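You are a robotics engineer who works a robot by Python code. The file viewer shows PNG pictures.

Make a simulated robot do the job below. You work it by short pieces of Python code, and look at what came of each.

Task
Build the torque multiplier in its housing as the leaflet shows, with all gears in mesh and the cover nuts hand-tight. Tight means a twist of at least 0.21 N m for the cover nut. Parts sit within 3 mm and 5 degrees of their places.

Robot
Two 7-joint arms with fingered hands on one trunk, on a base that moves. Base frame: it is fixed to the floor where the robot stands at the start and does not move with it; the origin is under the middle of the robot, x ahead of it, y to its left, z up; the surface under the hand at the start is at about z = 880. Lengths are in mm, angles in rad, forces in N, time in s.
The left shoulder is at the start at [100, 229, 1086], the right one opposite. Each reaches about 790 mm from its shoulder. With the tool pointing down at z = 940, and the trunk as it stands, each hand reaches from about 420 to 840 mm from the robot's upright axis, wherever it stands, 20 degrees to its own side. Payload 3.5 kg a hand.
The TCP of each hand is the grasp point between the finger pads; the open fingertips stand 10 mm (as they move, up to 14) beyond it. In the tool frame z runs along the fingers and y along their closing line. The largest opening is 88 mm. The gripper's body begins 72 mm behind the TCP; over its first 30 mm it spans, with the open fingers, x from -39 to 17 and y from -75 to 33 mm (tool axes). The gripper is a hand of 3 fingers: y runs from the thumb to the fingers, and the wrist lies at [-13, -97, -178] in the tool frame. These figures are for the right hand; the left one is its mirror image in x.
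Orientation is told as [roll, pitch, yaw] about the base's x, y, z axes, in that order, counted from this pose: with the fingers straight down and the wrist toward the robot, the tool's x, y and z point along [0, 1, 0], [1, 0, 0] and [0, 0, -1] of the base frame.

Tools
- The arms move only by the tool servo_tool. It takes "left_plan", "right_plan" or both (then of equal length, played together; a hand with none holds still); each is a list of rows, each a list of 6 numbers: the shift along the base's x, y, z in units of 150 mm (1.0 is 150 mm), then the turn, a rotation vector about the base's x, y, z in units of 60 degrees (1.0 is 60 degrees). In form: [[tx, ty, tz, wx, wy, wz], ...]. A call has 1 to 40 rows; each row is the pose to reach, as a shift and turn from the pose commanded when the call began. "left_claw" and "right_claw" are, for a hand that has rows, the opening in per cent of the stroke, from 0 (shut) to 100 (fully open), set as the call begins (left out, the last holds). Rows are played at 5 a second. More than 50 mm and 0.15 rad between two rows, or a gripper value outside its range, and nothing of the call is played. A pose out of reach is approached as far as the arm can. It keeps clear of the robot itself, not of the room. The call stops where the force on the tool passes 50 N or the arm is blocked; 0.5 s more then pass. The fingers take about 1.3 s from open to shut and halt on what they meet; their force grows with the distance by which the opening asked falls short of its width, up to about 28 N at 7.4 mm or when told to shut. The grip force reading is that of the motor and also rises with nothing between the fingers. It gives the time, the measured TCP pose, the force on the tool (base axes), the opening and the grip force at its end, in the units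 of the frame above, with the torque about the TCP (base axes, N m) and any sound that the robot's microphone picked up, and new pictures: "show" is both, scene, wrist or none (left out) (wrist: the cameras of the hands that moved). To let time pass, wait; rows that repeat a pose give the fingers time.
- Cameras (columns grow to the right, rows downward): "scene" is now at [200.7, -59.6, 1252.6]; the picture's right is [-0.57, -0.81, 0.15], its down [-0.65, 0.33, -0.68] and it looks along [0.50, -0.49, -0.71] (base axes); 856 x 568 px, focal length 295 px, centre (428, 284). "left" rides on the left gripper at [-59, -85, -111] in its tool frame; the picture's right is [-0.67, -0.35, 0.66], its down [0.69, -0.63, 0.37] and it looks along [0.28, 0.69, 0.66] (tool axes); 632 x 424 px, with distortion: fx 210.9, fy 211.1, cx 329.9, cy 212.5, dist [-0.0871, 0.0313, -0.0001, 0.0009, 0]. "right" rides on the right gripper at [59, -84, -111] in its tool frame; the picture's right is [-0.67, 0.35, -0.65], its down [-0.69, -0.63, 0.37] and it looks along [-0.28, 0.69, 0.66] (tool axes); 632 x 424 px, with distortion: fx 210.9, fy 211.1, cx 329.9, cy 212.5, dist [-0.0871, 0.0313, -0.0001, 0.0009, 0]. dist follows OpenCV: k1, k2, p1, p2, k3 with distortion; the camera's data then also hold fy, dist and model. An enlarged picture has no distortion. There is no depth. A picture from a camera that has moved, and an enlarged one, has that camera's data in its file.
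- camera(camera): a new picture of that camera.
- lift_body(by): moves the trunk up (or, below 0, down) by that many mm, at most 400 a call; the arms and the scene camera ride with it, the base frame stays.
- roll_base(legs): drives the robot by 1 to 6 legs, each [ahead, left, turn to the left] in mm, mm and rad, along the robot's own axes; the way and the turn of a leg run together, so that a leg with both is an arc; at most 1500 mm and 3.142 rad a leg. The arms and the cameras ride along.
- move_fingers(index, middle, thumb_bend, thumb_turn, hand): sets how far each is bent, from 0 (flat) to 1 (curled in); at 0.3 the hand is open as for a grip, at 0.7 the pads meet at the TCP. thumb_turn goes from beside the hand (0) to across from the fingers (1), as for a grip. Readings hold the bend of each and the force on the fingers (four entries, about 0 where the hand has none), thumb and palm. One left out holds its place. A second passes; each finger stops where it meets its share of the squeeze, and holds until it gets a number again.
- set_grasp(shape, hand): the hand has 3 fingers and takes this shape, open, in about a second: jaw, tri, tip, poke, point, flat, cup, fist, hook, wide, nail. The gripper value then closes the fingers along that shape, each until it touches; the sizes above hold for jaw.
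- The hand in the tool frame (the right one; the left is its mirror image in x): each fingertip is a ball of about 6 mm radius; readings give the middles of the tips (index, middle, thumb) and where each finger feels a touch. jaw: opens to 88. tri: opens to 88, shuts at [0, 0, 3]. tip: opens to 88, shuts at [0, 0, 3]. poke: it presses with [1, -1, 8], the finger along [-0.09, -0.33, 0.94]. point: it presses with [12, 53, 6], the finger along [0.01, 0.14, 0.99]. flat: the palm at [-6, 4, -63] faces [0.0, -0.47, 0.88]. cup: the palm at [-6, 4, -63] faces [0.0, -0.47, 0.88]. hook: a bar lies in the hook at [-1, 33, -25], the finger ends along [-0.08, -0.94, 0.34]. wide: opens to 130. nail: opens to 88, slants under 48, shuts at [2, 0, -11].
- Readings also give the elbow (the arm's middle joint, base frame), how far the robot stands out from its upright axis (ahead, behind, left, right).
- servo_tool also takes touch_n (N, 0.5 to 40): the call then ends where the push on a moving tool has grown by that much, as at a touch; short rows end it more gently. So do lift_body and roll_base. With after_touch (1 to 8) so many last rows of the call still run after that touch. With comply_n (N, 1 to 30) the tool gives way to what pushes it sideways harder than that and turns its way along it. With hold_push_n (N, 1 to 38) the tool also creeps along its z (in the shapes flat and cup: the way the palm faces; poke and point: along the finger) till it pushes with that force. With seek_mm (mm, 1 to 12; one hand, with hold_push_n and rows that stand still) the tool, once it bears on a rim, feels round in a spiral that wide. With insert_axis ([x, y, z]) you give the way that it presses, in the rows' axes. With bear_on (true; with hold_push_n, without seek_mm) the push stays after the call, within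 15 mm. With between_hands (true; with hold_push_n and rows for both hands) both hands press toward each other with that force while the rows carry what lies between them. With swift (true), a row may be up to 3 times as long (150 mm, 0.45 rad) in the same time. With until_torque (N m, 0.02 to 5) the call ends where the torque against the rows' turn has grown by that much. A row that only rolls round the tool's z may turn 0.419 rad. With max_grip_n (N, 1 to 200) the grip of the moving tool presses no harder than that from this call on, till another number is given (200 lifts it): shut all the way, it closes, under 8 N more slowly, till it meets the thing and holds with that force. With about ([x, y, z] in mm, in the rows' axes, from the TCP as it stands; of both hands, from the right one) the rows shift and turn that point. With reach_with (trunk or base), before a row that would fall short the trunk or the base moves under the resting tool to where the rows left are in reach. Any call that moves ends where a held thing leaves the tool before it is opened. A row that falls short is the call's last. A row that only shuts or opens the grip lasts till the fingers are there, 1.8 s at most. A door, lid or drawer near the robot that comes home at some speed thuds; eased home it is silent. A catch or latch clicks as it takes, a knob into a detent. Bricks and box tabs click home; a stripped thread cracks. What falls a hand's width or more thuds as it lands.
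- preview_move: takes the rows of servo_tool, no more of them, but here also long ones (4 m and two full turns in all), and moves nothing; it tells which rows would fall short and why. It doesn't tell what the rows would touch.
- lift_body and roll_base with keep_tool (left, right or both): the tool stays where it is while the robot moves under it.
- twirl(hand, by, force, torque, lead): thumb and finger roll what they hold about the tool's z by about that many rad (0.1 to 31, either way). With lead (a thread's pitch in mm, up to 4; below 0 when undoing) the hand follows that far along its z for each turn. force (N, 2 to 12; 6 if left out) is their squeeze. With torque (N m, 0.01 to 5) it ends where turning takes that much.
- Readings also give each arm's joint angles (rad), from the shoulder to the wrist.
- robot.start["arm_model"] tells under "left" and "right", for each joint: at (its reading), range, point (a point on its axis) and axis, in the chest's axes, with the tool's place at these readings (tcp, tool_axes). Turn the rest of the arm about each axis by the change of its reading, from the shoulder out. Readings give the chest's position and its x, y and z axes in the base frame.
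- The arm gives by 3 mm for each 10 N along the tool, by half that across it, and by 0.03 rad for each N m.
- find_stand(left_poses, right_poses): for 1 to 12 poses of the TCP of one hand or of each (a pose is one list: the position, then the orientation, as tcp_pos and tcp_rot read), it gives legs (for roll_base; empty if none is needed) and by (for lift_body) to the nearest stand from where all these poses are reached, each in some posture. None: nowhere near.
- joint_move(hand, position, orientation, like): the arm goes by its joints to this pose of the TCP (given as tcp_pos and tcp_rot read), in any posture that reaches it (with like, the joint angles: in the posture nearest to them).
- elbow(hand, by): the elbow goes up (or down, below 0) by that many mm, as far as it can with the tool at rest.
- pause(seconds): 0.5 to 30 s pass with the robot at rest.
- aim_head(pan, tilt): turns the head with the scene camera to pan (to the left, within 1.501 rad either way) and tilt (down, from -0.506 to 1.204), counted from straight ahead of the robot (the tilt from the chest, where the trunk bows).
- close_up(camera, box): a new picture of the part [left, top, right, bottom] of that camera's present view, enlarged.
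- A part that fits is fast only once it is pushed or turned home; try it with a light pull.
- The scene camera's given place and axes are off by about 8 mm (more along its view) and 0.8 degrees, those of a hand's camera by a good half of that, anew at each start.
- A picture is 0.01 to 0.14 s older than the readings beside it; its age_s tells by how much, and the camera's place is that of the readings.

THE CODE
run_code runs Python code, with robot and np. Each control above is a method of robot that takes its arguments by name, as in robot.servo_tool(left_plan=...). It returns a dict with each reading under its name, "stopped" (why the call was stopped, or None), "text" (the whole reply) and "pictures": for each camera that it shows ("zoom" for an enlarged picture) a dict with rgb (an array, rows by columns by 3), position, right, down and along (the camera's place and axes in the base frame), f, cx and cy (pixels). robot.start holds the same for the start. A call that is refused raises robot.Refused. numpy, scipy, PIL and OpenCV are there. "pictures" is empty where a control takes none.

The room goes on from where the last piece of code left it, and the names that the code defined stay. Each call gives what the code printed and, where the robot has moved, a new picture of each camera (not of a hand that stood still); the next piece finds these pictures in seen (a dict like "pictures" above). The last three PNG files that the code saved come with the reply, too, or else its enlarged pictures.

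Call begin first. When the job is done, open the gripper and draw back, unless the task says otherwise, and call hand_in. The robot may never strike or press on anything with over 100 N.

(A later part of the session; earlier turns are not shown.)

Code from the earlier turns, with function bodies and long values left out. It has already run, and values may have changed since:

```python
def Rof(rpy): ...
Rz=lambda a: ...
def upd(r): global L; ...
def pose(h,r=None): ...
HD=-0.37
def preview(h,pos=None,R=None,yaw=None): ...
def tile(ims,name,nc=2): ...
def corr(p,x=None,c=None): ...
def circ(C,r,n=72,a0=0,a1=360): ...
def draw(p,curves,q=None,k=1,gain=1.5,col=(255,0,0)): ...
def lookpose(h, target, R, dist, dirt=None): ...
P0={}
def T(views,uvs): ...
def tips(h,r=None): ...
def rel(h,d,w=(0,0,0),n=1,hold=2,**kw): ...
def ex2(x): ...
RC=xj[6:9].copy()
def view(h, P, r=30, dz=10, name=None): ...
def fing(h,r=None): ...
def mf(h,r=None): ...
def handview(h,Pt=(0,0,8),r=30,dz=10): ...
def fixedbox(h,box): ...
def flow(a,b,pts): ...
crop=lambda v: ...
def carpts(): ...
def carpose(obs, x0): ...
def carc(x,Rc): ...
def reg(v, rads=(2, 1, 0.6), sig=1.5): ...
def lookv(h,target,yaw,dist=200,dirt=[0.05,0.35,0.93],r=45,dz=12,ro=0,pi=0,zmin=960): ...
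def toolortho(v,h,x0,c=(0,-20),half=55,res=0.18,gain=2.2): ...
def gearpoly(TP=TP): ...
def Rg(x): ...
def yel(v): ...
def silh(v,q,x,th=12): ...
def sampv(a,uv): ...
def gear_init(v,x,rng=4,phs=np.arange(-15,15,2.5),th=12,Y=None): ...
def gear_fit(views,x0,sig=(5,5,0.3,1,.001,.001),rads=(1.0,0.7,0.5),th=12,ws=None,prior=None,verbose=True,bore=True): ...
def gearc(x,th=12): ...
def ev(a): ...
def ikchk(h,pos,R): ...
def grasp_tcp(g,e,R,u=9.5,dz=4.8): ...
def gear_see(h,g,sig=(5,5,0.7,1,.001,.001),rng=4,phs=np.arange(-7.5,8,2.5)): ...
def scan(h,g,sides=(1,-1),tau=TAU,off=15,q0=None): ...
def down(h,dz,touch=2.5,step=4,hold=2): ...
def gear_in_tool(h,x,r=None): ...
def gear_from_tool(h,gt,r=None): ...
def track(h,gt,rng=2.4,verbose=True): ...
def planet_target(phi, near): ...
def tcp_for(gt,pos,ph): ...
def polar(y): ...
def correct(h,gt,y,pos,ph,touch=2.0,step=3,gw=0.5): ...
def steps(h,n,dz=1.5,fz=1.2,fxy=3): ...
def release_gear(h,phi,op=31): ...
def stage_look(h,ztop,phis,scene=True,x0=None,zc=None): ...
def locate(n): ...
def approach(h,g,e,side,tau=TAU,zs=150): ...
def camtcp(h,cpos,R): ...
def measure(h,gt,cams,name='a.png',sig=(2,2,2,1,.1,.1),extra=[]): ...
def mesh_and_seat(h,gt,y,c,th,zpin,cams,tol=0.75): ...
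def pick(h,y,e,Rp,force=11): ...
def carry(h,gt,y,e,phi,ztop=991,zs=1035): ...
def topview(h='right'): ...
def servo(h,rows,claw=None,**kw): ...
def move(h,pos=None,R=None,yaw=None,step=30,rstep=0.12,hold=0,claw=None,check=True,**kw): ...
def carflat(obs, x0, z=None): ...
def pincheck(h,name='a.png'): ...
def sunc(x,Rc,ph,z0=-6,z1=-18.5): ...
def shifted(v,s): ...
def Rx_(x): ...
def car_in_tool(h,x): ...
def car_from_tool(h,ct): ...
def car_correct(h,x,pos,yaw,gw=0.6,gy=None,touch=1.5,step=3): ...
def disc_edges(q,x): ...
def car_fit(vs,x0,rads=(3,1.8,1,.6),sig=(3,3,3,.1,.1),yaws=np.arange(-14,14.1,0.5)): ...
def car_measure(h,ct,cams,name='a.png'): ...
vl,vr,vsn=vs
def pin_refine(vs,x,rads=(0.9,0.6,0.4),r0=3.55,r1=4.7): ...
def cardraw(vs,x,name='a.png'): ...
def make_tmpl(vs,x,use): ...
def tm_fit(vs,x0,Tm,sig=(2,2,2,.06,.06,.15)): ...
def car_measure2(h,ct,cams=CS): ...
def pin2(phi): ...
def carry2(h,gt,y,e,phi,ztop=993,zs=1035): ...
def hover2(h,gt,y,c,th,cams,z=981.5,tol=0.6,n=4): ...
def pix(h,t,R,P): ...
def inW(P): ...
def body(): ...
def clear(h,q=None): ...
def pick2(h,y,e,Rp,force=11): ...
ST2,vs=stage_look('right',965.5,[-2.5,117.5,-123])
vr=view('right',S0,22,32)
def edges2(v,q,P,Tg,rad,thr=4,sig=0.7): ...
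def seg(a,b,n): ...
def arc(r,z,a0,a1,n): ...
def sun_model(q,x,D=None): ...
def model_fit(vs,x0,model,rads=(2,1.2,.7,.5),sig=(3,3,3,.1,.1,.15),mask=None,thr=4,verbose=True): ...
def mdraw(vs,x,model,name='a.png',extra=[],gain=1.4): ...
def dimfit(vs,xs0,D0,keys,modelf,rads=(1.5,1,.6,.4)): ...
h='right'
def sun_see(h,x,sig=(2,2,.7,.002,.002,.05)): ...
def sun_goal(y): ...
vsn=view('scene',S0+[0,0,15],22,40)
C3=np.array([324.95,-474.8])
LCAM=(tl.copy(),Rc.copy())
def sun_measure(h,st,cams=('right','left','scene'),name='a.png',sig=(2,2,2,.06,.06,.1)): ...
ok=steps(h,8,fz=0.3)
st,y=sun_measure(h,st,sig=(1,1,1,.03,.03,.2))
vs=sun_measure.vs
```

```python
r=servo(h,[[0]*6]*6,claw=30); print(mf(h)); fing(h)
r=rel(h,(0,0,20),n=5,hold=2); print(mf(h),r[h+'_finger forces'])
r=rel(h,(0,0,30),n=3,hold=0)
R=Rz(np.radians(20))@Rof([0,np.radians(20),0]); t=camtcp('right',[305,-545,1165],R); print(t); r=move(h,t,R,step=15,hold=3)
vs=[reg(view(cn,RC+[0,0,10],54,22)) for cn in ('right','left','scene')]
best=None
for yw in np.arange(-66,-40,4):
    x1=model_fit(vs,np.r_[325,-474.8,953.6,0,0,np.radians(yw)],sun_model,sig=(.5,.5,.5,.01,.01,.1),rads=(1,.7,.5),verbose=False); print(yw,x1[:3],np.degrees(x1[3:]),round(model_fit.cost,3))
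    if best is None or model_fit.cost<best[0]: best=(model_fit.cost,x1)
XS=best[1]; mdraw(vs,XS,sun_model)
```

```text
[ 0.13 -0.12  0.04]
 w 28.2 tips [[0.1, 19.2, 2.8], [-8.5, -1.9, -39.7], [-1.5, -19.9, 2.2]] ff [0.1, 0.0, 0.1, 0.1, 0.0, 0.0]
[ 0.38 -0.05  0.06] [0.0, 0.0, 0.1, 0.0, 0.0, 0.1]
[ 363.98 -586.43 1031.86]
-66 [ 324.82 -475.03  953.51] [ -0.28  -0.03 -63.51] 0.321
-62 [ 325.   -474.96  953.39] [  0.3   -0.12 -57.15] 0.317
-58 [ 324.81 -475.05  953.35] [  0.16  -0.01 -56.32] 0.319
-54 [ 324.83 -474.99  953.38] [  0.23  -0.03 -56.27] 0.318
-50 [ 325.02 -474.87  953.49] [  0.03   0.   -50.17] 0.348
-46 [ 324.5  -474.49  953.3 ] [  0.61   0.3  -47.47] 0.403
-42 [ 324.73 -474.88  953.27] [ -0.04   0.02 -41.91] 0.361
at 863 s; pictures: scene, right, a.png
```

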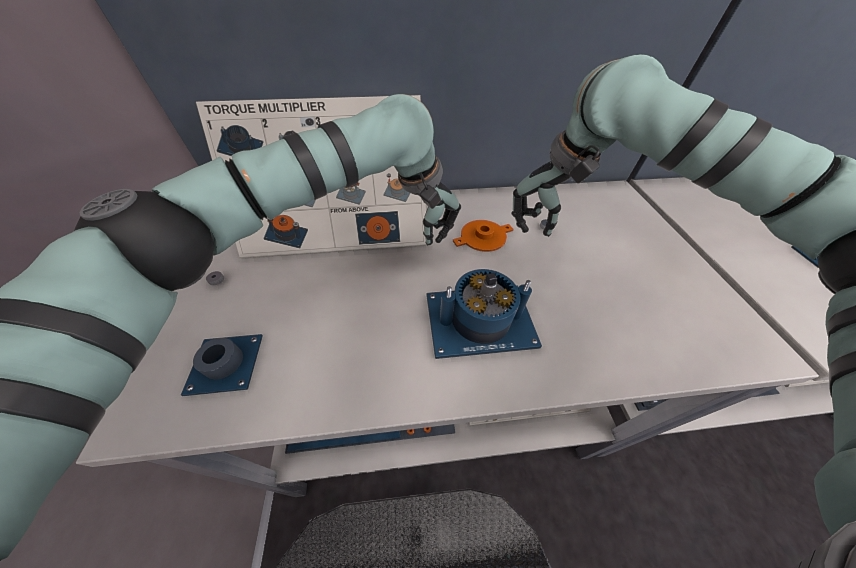

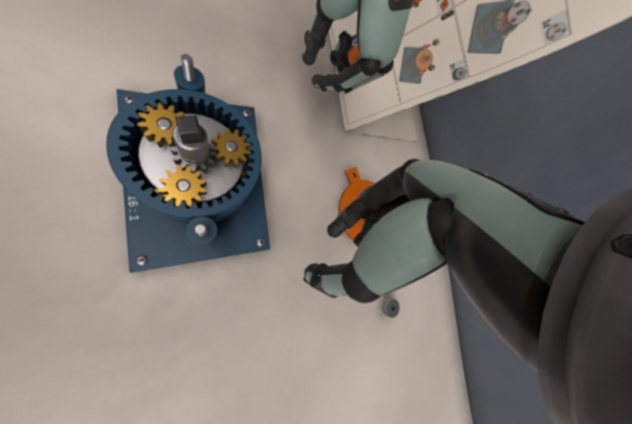

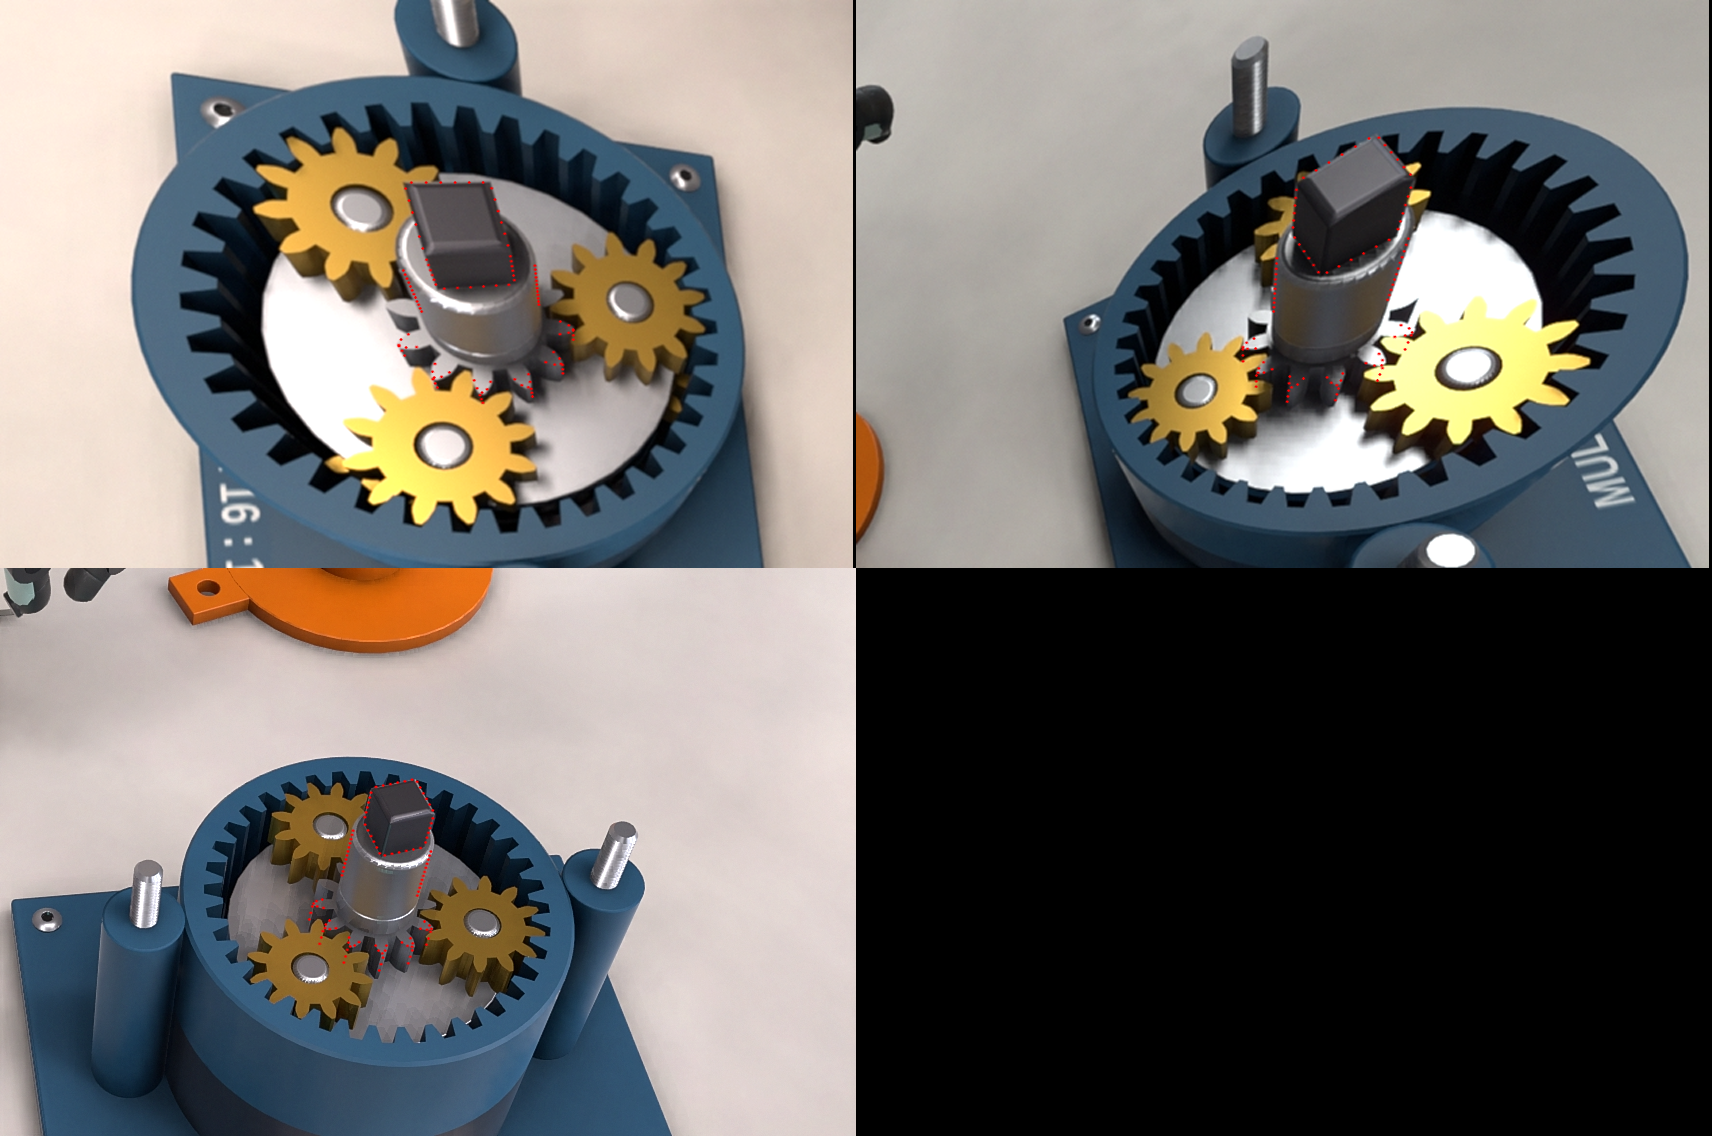

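```python
K0=np.r_[P0['cover'][:2],890]
R=Rz(HD+0.35)@Rof([0,np.radians(12),0]); t=lookpose('right',K0,R,215,[0.02,0.42,0.9]); print(t,inW(t)); ikchk('right',t,R); print(preview('right',t,R)[:100])
r=move('right',t+[0,0,60],R,step=25); r=move('right',t,R,step=15,hold=3); clear('right')
vr=view('right',K0,62,14); vsn=view('scene',K0,62,14); vl=view('left',K0,62,14)
tile([draw(vr,[],None,1.35,1.3),draw(vsn,[],None,1,1.3),draw(vl,[],None,1.35,1.3)],'a.png')
```

```text
[ 529.55 -678.71  973.39] [ 770.31 -267.78  973.39]
ik [ 1.51  0.49 -0.3   0.32  1.24 -1.54  0.07] 0.11 margin 0.29 elbow [ 211.32 -565.59 1152.11]
right hand would fall short: row 7 (row 7: the arm is stretched; short by 3.0 mm and 0.0 rad; anothe
Traceback (most recent call last):
  File "code149", line 3, in <module>
    r=move('right',t+[0,0,60],R,step=25); r=move('right',t,R,step=15,hold=3); clear('right')
  File "code82", line 6, in move
    pv=robot.preview_move(**{h+'_plan':rows})['text']; assert pv.startswith('every'),pv[:400]
                                                              ~~~~~~~~~~~~~^^^^^^^^^
AssertionError: right hand would fall short: row 8 (row 8: the arm is stretched; short by 4.0 mm and 0.0 rad; the last pose is in reach with the trunk moved by -50.0 mm; with reach_with the robot looks for a place from which the rows are in reach)
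right fingertips at the last pose, as now bent (base frame): [[548.0, -678.0, 1028.0], [536.0, -686.0, 1074.0], [510.0, -678.0, 1037.0]]
at 863 s; pictures: scene
```

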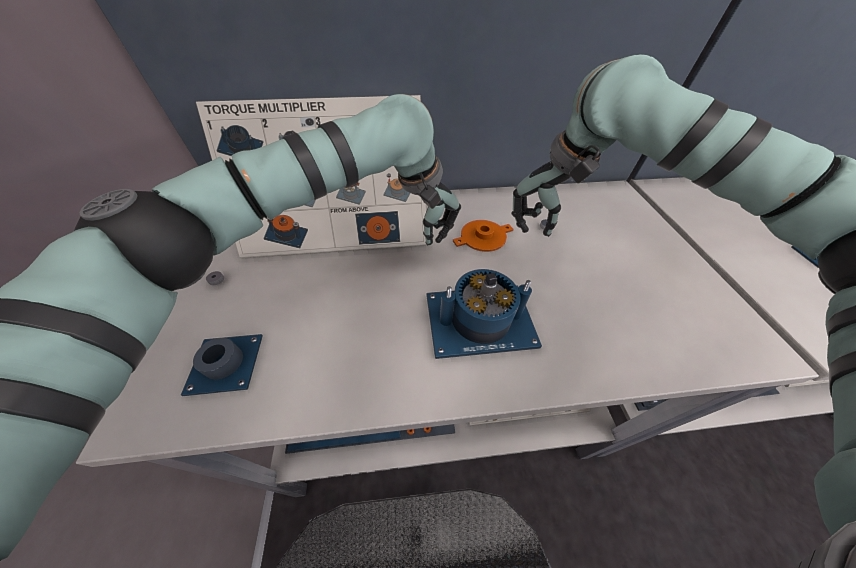

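```python
R=Rz(HD+0.2)@Rof([0,np.radians(0),0]); t=lookpose('right',K0,R,215,[0.02,0.42,0.9]); print(t,inW(t)); ikchk('right',t,R); print(preview('right',t,R)[:100])
r=move('right',t+[0,0,40],R,step=25); r=move('right',t,R,step=15,hold=3); clear('right')
vr=view('right',K0,62,14); vsn=view('scene',K0,62,14); vl=view('left',K0,62,14)
tile([draw(vr,[],None,1.35,1.3),draw(vsn,[],None,1,1.3),draw(vl,[],None,1.35,1.3)],'a.png')
```

```text
[ 502.63 -676.43  973.79] [ 744.39 -275.38  973.79]
ik [ 1.21  0.85 -0.68  1.14  1.45 -1.36  0.6 ] 0.0 margin 1.11 elbow [ 122.86 -654.48 1100.21]
every row is in reach
right fingertips at the last pose, as now bent (base frame): [[522.0, -679.0, 
 arm axis to work 206 mm, lowest z 1129 elbow [ 379. -404. 1129.] wrist [ 648. -307. 1158.]
at 867 s; pictures: scene, right, a.png
```

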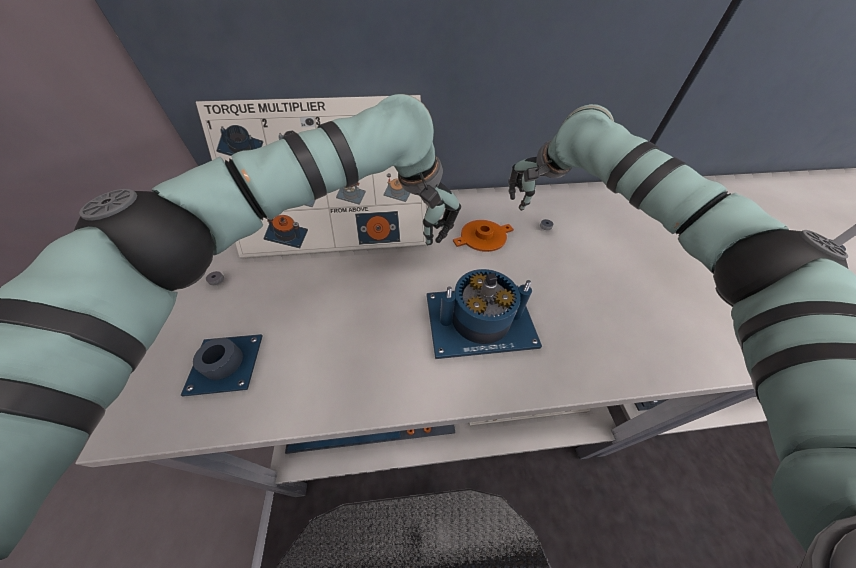

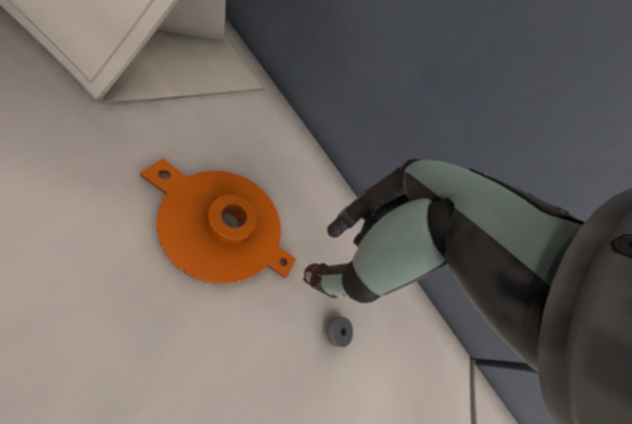

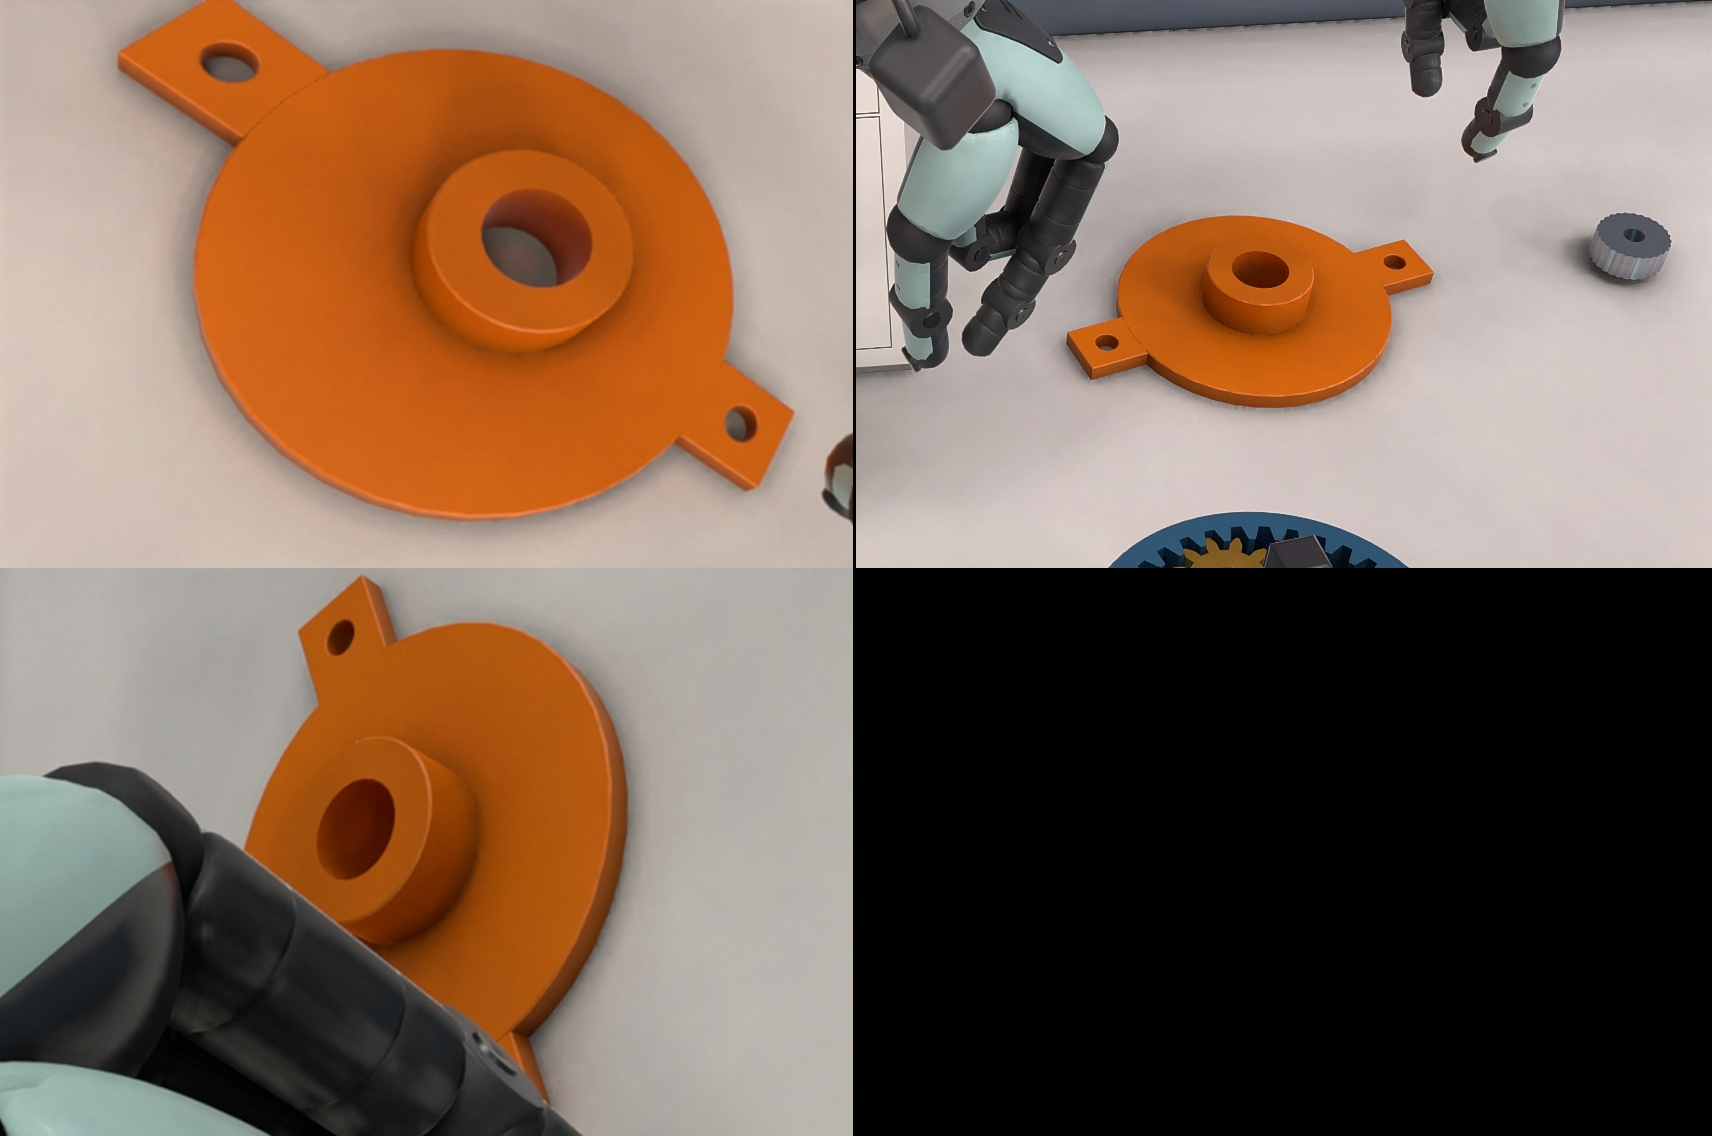

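```python
k=1.35; V=[vr,vsn,vl]
hub=T(V,[(537/k,238/k),(404,269),(356/k,261/k)]); eL=T(V,[(230/k,62/k),(251,343),None]); eR=T(V,[(741/k,424/k),(538,262),(341/k,69/k)]); print(hub,eL,eR)
d=eL[0]-eR[0]; print(np.linalg.norm(d),np.degrees(np.arctan2(d[1],d[0])))
KD=dict(R=54.,th=6.,rh=20.,zh=22.,ri=10.9,ew=11.,el=76.,eh=65.,er=4.5)
def cov_model(q,x,D=None):
    D=D or KD; c=Rx_(x).T@(q['position']-x[:3]); a0=np.arctan2(c[1],c[0]); rho=np.hypot(c[0],c[1]); E=[]
    a=np.radians(np.r_[np.arange(15,166,5),np.arange(195,346,5)]); N=np.c_[np.cos(a),np.sin(a),0*a]; near=(N@c)>54
    P=D['R']*N; P[:,2]=np.where(near,0,D['th']); E.append((P,np.c_[-N[:,1],N[:,0],0*a]))
    E.append(arc(D['ri'],D['zh'],0,2*np.pi*23/24,24)); E.append(arc(D['rh'],D['zh'],0,2*np.pi*29/30,30))
    for s in (1,-1):
        P,Tg=arc(D['er'],D['th'],0,2*np.pi*11/12,12); E.append((P+[s*D['eh'],0,0],Tg))
        z=0 if s*c[0]>76 else D['th']; E.append(seg([s*D['el'],-D['ew'],z],[s*D['el'],D['ew'],z],8))
        for s2 in (1,-1):
            z=0 if s2*c[1]>11 else D['th']; E.append(seg([s*57,s2*D['ew'],z],[s*(D['el']-1),s2*D['ew'],z],8))
    return np.vstack([e_[0] for e_ in E]),np.vstack([e_[1] for e_ in E])
x0=np.r_[(eL[0]+eR[0])[:2]/2,880.6,0,0,np.arctan2(d[1],d[0])]
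KD['zh']=hub[0][2]-880.6; print(KD['zh'])
D,xx=dimfit([vr,vsn],[x0,x0],KD,['R','th','rh','zh','ri','ew','el','eh','er'],cov_model,rads=(3,2,1.2,.7,.5))
KD.update(D)
tile([draw(v,[x_[:3]+cov_model(corr(v),x_)[0]@Rx_(x_).T],None,k_,1.2,col=(0,0,255)) for v,x_,k_ in zip([vr,vsn],xx,(1.35,1.0))],'a.png')
```

```text
(array([ 524.79, -618.18,  902.21]), [0.08411146345170563, 0.555760866861973, 0.490353572684499]) (array([ 529.61, -552.38,  887.  ]), [0.511596692065414, 0.5115966920653972]) (array([ 519.66, -684.87,  884.9 ]), [0.18803709530612323, 0.45374567058338794, 0.38962679015515894])
132.87772435336709 85.70485703097901
21.610333162852044
{'R': np.float64(55.01), 'th': np.float64(5.62), 'rh': np.float64(21.08), 'zh': np.float64(22.16), 'ri': np.float64(11.29), 'ew': np.float64(11.51), 'el': np.float64(77.79), 'eh': np.float64(66.4), 'er': np.float64(4.53)} [(array([ 524.64, -618.32,  880.6 ]), np.float64(85.1)), (array([ 524.12, -618.35,  880.6 ]), np.float64(85.2))] res 0.10258289306793085
at 867 s; pictures: a.png
```

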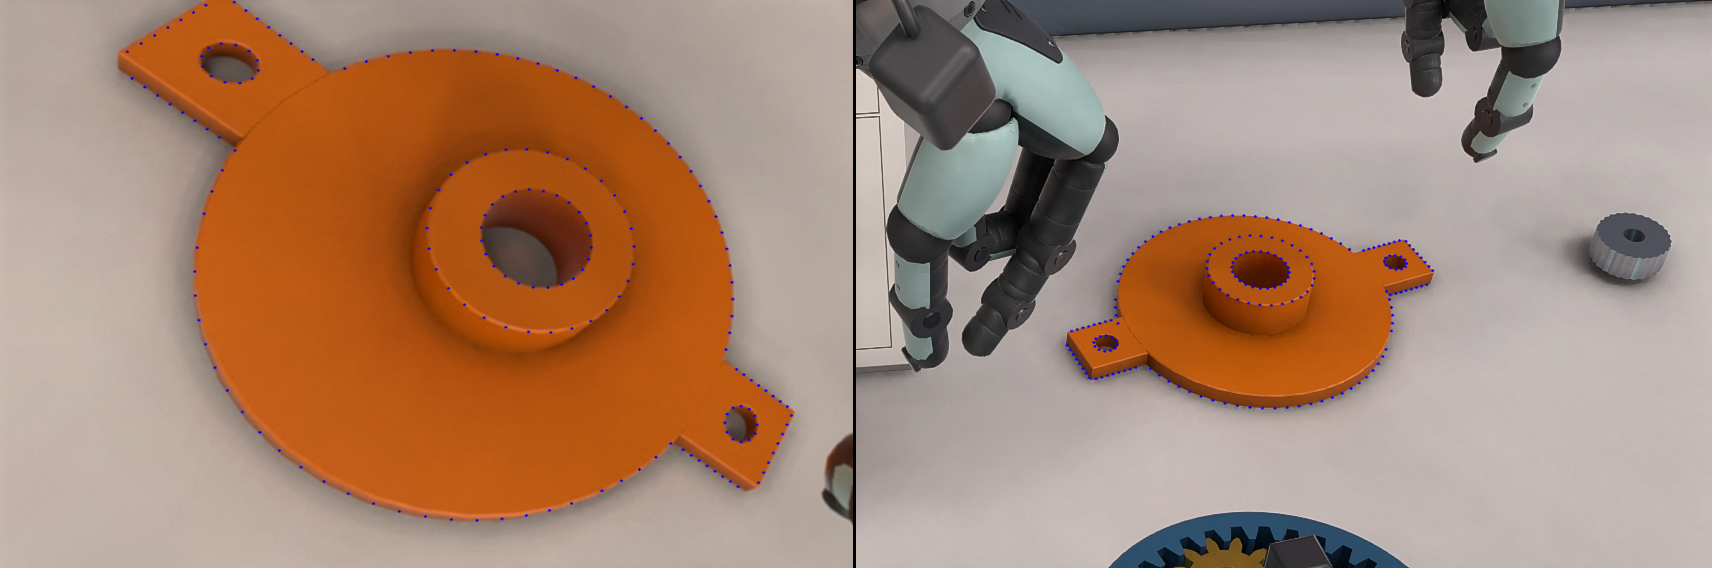

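```python
XK=xx[0].copy()
SLp=np.array([348.5,-414.7,988.5]); SRp=np.array([302.1,-536.4,988.5])
ims=[]; SV={}
for cn in ('left','scene'):
    s=reg(view(cn,RC,56,3))['shift']
    for nm,P in (('L',SLp),('R',SRp)):
        v=view(cn,P-[0,0,10],13,14); v['position']=np.array(v['position'])+s; SV[cn,nm]=v
        ims.append(draw(v,[circ(P,3,16),circ(P-[0,0,1],4,16),circ(P-[0,0,21.25],4,16),circ(P-[0,0,21.25],11,32)],None,1 if cn=='scene' else 1.35,1.3))
tile(ims,'a.png')
r=move('left',LCAM[0]+[20,130,60],LCAM[1],step=20)
h='right'; r=upd(robot.set_grasp(shape='jaw',hand='right')); r=servo(h,[[0]*6]*4,claw=66,max_grip_n=12); fing(h)
Rk=Rz(np.radians(20))@Rof([0,np.radians(-2),0]); tK=np.r_[XK[:2],901]-Rk@[-1,0,0]; ikchk(h,tK,Rk); print(preview(h,tK,Rk)[:100])
r=move(h,tK+[0,0,65],Rk,step=15,hold=1); clear(h)
```

```text
w 57.8 tips [[5.6, 35.8, 4.7], [-9.2, 34.8, 3.3], [-0.1, -36.3, 1.9]] ff [0.0, 0.0, 0.1, 0.0, 0.1, 0.0]
ik [ 1.1   0.52 -0.28  0.9   1.43 -1.41 -0.17] 0.0 margin 0.86 elbow [ 155.89 -593.34 1038.72]
every row is in reach
right fingertips at the last pose, as now bent (base frame): [[557.0, -603.0, 
 arm axis to work 180 mm, lowest z 1112 elbow [ 397. -368. 1112.] wrist [ 671. -289. 1145.]
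at 873 s; pictures: scene, right, left, a.png
```

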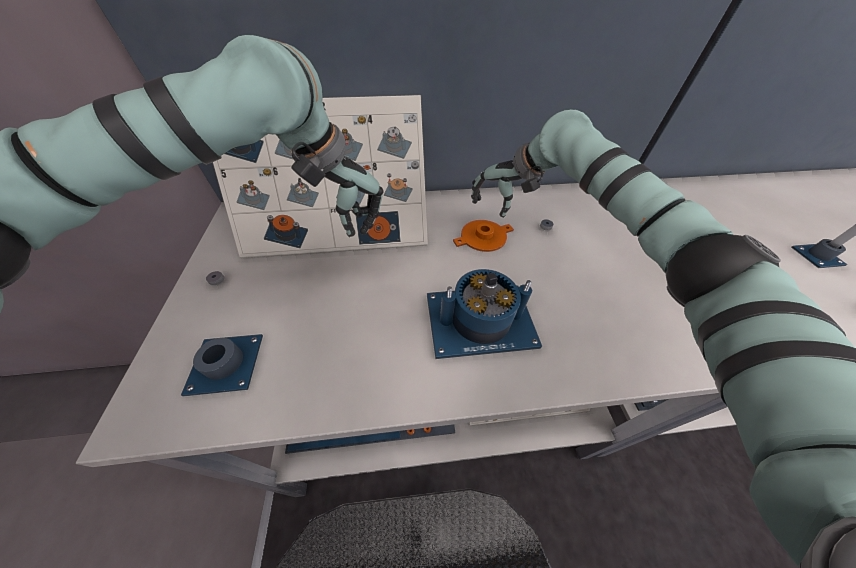

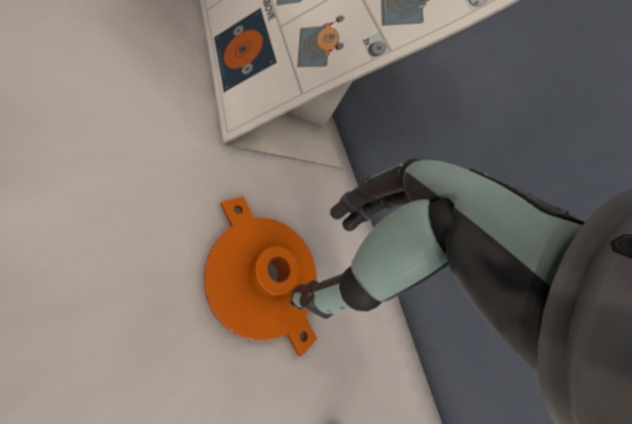

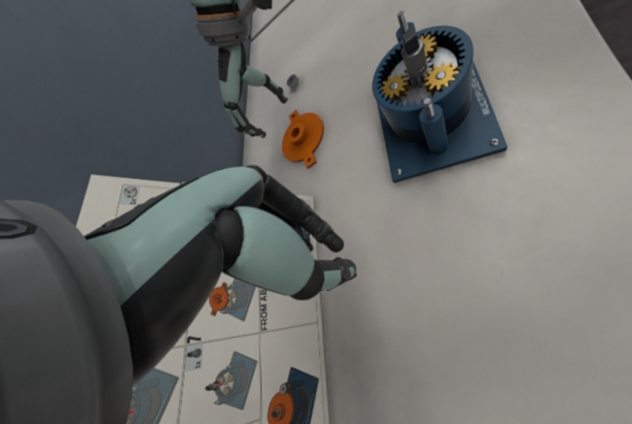

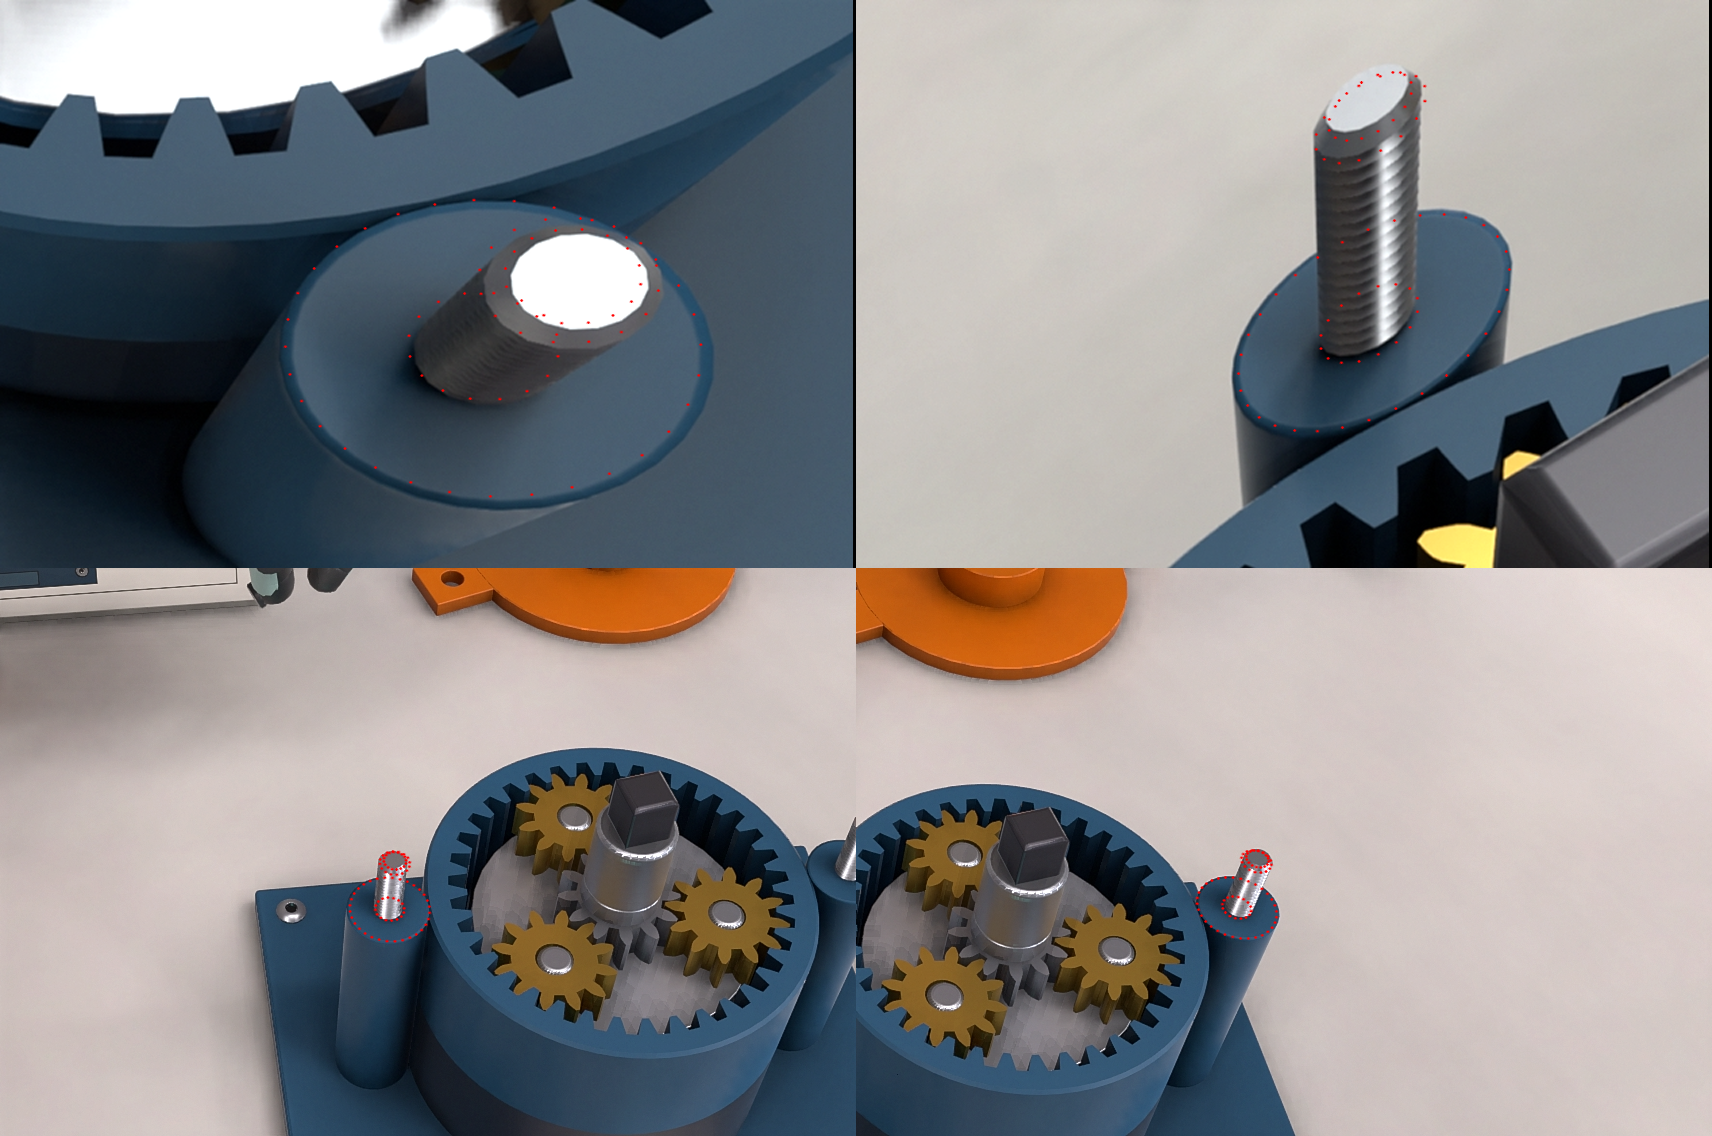

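```python
def stud_model(q,x):
    c=q['position']-x[:3]; a0=np.arctan2(c[1],c[0]); da=np.arccos(3.95/np.hypot(c[0],c[1])); E=[arc(3.0,0,0,2*np.pi*19/20,20)]
    for s_ in (1,-1):
        p=3.95*ev(a0+s_*da); E.append(seg(p+[0,0,-2],p+[0,0,-20],12))
    return np.vstack([e_[0] for e_ in E]),np.vstack([e_[1] for e_ in E])
SLx=model_fit([SV['left','L'],SV['scene','L']],np.r_[348.4,-414.3,988.7,0,0,0],stud_model,rads=(.8,.5,.3),sig=(2,2,2,.001,.001,.001))
SRx=model_fit([SV['left','R'],SV['scene','R']],np.r_[302.1,-536.6,988.7,0,0,0],stud_model,rads=(.8,.5,.3),sig=(2,2,2,.001,.001,.001))
d=SLx[:3]-SRx[:3]; print(np.linalg.norm(d),np.degrees(np.arctan2(d[1],d[0])),(SLx[:3]+SRx[:3])/2)
def cov_see(h,x,sig=(3,3,.7,.002,.002,.05),rads=(2.5,1.5,.8,.5)):
    v=view(h,x[:3]+[0,0,8],62,12); y=model_fit([v],x,cov_model,sig=sig,rads=rads,mask=orange_mask); return y,v
def orange_mask(v,q,x,P,e,n2,k):
    g=v['_g']; o=(g[...,0]-g[...,2])/(g.sum(2)+20); d=np.maximum(2.5,0.6*k)[:,None]*n2
    a,b=sampv(o,e+d),sampv(o,e-d); dark=np.minimum(sampv(g.max(2),e+d),sampv(g.max(2),e-d))<0
    return (np.maximum(a,b)>0.4)
r=down(h,35); y,v=cov_see(h,XK)
def cov_goal(y,z): return np.r_[y[:2],y[2]+z]-Rk@[-1,-0.3,0]
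d=cov_goal(y,20)-pose(h)[0]; print(d)
r=rel(h,(d[0],d[1],-4),n=2); r=down(h,-d[2]-4+5,touch=1.5,step=2); print(r[h+'_tcp_pos'],bool(r['stopped']),mf(h)); clear(h)
if r['stopped']: r=rel(h,(0,0,1.5))
y,v=cov_see(h,y); print(cov_goal(y,20)-pose(h)[0]); vsn=view('scene',K0,62,14)
tile([draw(v,[y[:3]+cov_model(corr(v),y)[0]@Rx_(y).T,tips(h)],None,1.35,1.2,col=(0,0,255)),draw(vsn,[tips(h)],None,1,1.3)],'a.png'); fing(h)
```

```text
fit [ 348.7  -414.19  989.17] tilt [ 0.01 -0.  ] yaw -0.0 n [43, 34] res 0.04 mm
fit [ 302.08 -536.81  989.09] tilt [0.01 0.01] yaw -0.0 n [41, 42] res 0.08 mm
131.1825174931297 69.18328678679637 [ 325.39 -475.5   989.13]
fit [ 523.62 -618.35  881.5 ] tilt [-0.08 -0.01] yaw 85.1 n [119] res 0.06 mm
[ -1.04   1.9  -30.69]
[524.7, -617.7, 897.2] True [ 0.5 -0.7  1.1]
 arm axis to work 140 mm, lowest z 1076 elbow [ 392. -358. 1078.] wrist [ 671. -288. 1076.]
fit [ 524.47 -618.23  881.  ] tilt [-0.12 -0.01] yaw 85.1 n [112] res 0.09 mm
[-1.39  0.61  1.11]
 w 58.1 tips [[5.6, 35.8, 4.7], [-9.2, 34.8, 3.3], [-0.1, -36.3, 1.9]] ff [0.0, 0.0, 0.1, 0.0, 0.0, 0.0]
at 882 s; pictures: scene, right, a.png
```

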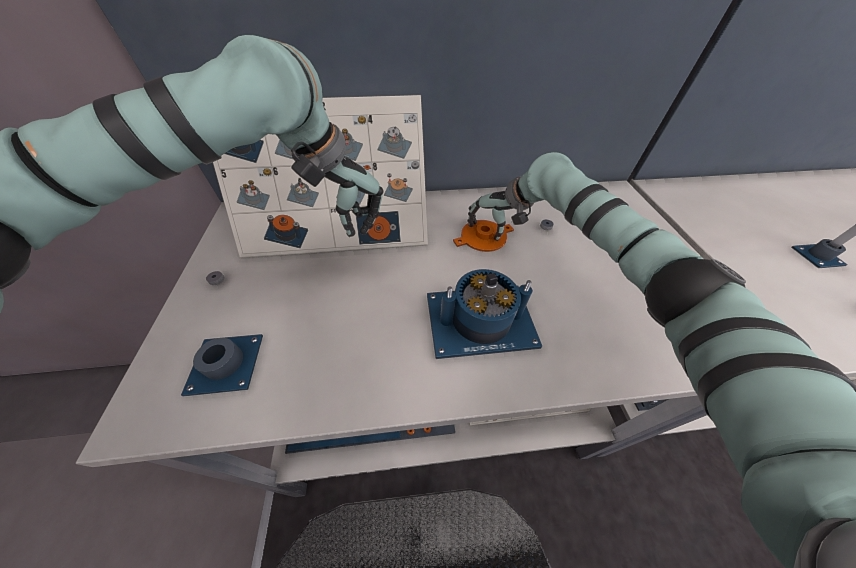

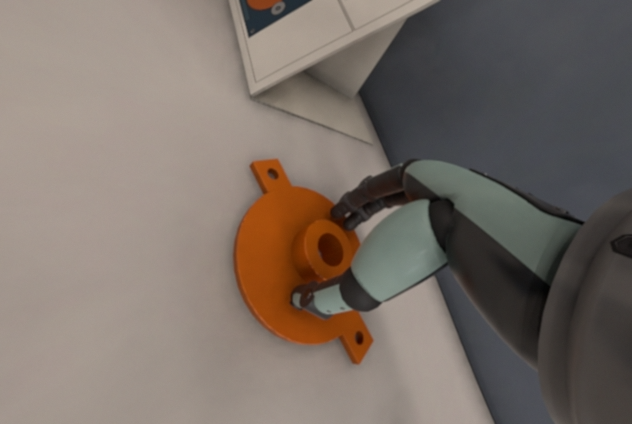

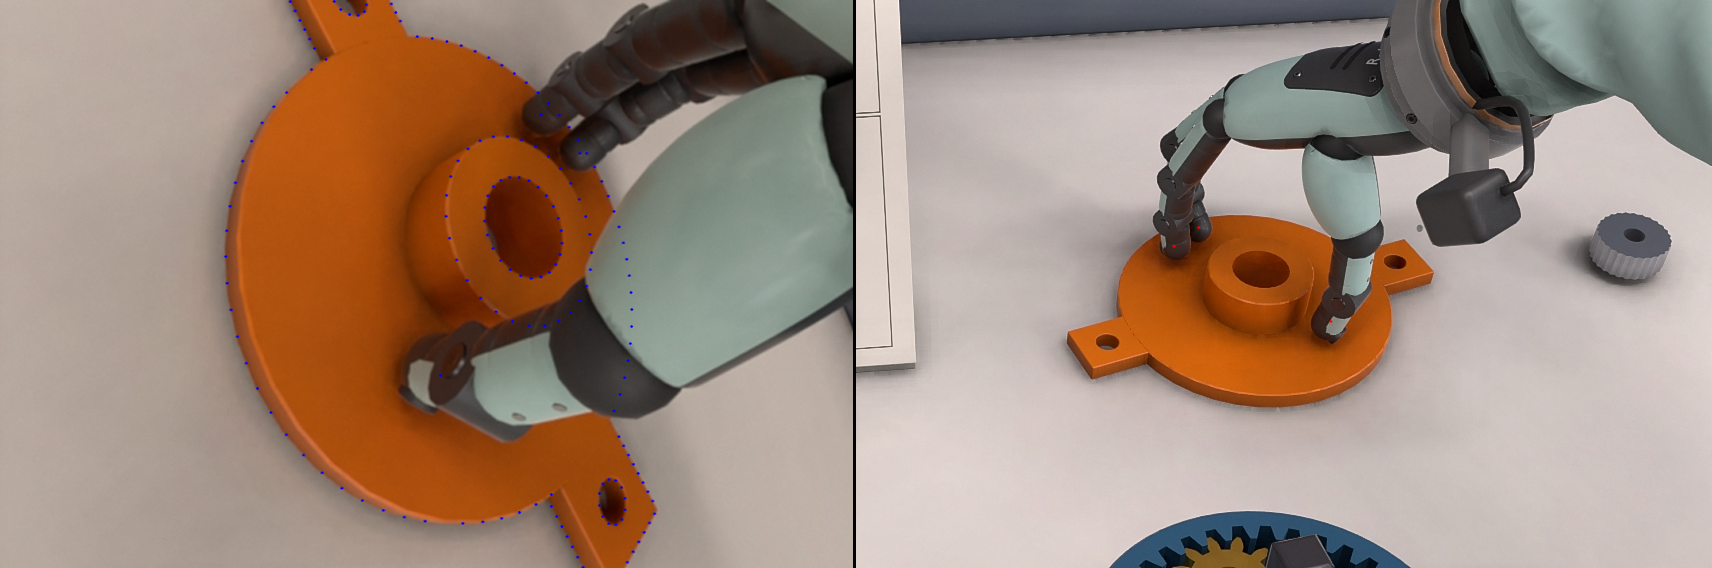

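```python
r=rel(h,(-1.2,0.5,0),hold=1)
r=servo(h,[[0]*6]*4,claw=52,max_grip_n=12); fing(h)
r=servo(h,[[0]*6]*8,claw=0,max_grip_n=12); fing(h); print(mf(h),r[h+'_gripper_force'])
y2,v2=cov_see(h,y,sig=(2,2,.7,.03,.03,.05)); kt=car_in_tool(h,y2); print(kt[0])
r=rel(h,(0,0,12),n=4,hold=4); print(mf(h),r[h+'_moment']); fing(h)
y,v=cov_see(h,car_from_tool(h,kt),sig=(2,2,2,.08,.08,.08),rads=(4,2.5,1.5,.8,.5)); kt=car_in_tool(h,y); print(kt[0]); vsn=view('scene',K0+[0,0,10],62,14)
tile([draw(v,[y[:3]+cov_model(corr(v),y)[0]@Rx_(y).T],None,1.35,1.2,col=(0,0,255)),draw(vsn,[y[:3]+cov_model(corr(vsn),y)[0]@Rx_(y).T],None,1,1.3,col=(0,0,255))],'a.png')
```

```text
w 45.0 tips [[5.2, 29.0, 4.1], [-9.3, 27.8, 2.9], [-0.1, -29.1, 1.7]] ff [0.0, 0.1, 0.0, 0.0, 0.1, 0.1]
 w 35.5 tips [[4.4, 22.5, 3.3], [-9.7, 23.1, 2.9], [-0.7, -25.5, 2.6]] ff [7.7, 4.4, 0.0, 0.0, 12.1, 0.0]
[-0.11  0.07 -0.06] 11.8
fit [ 524.73 -617.92  880.07] tilt [-0.13 -0.08] yaw 84.3 n [106] res 0.08 mm
[-0.82 -0.32 17.53]
[ 0.33  0.15 -2.4 ] [-0.05, -0.04, -0.02]
 w 35.5 tips [[4.4, 22.5, 3.3], [-9.7, 23.1, 2.9], [-0.7, -25.5, 2.6]] ff [7.7, 4.3, 0.0, 0.0, 11.9, 0.1]
fit [ 522.83 -616.67  893.08] tilt [ 0.73 -0.32] yaw 84.0 n [106] res 0.09 mm
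[-0.59 -0.24 17.62]
at 888 s; pictures: scene, right, a.png
```

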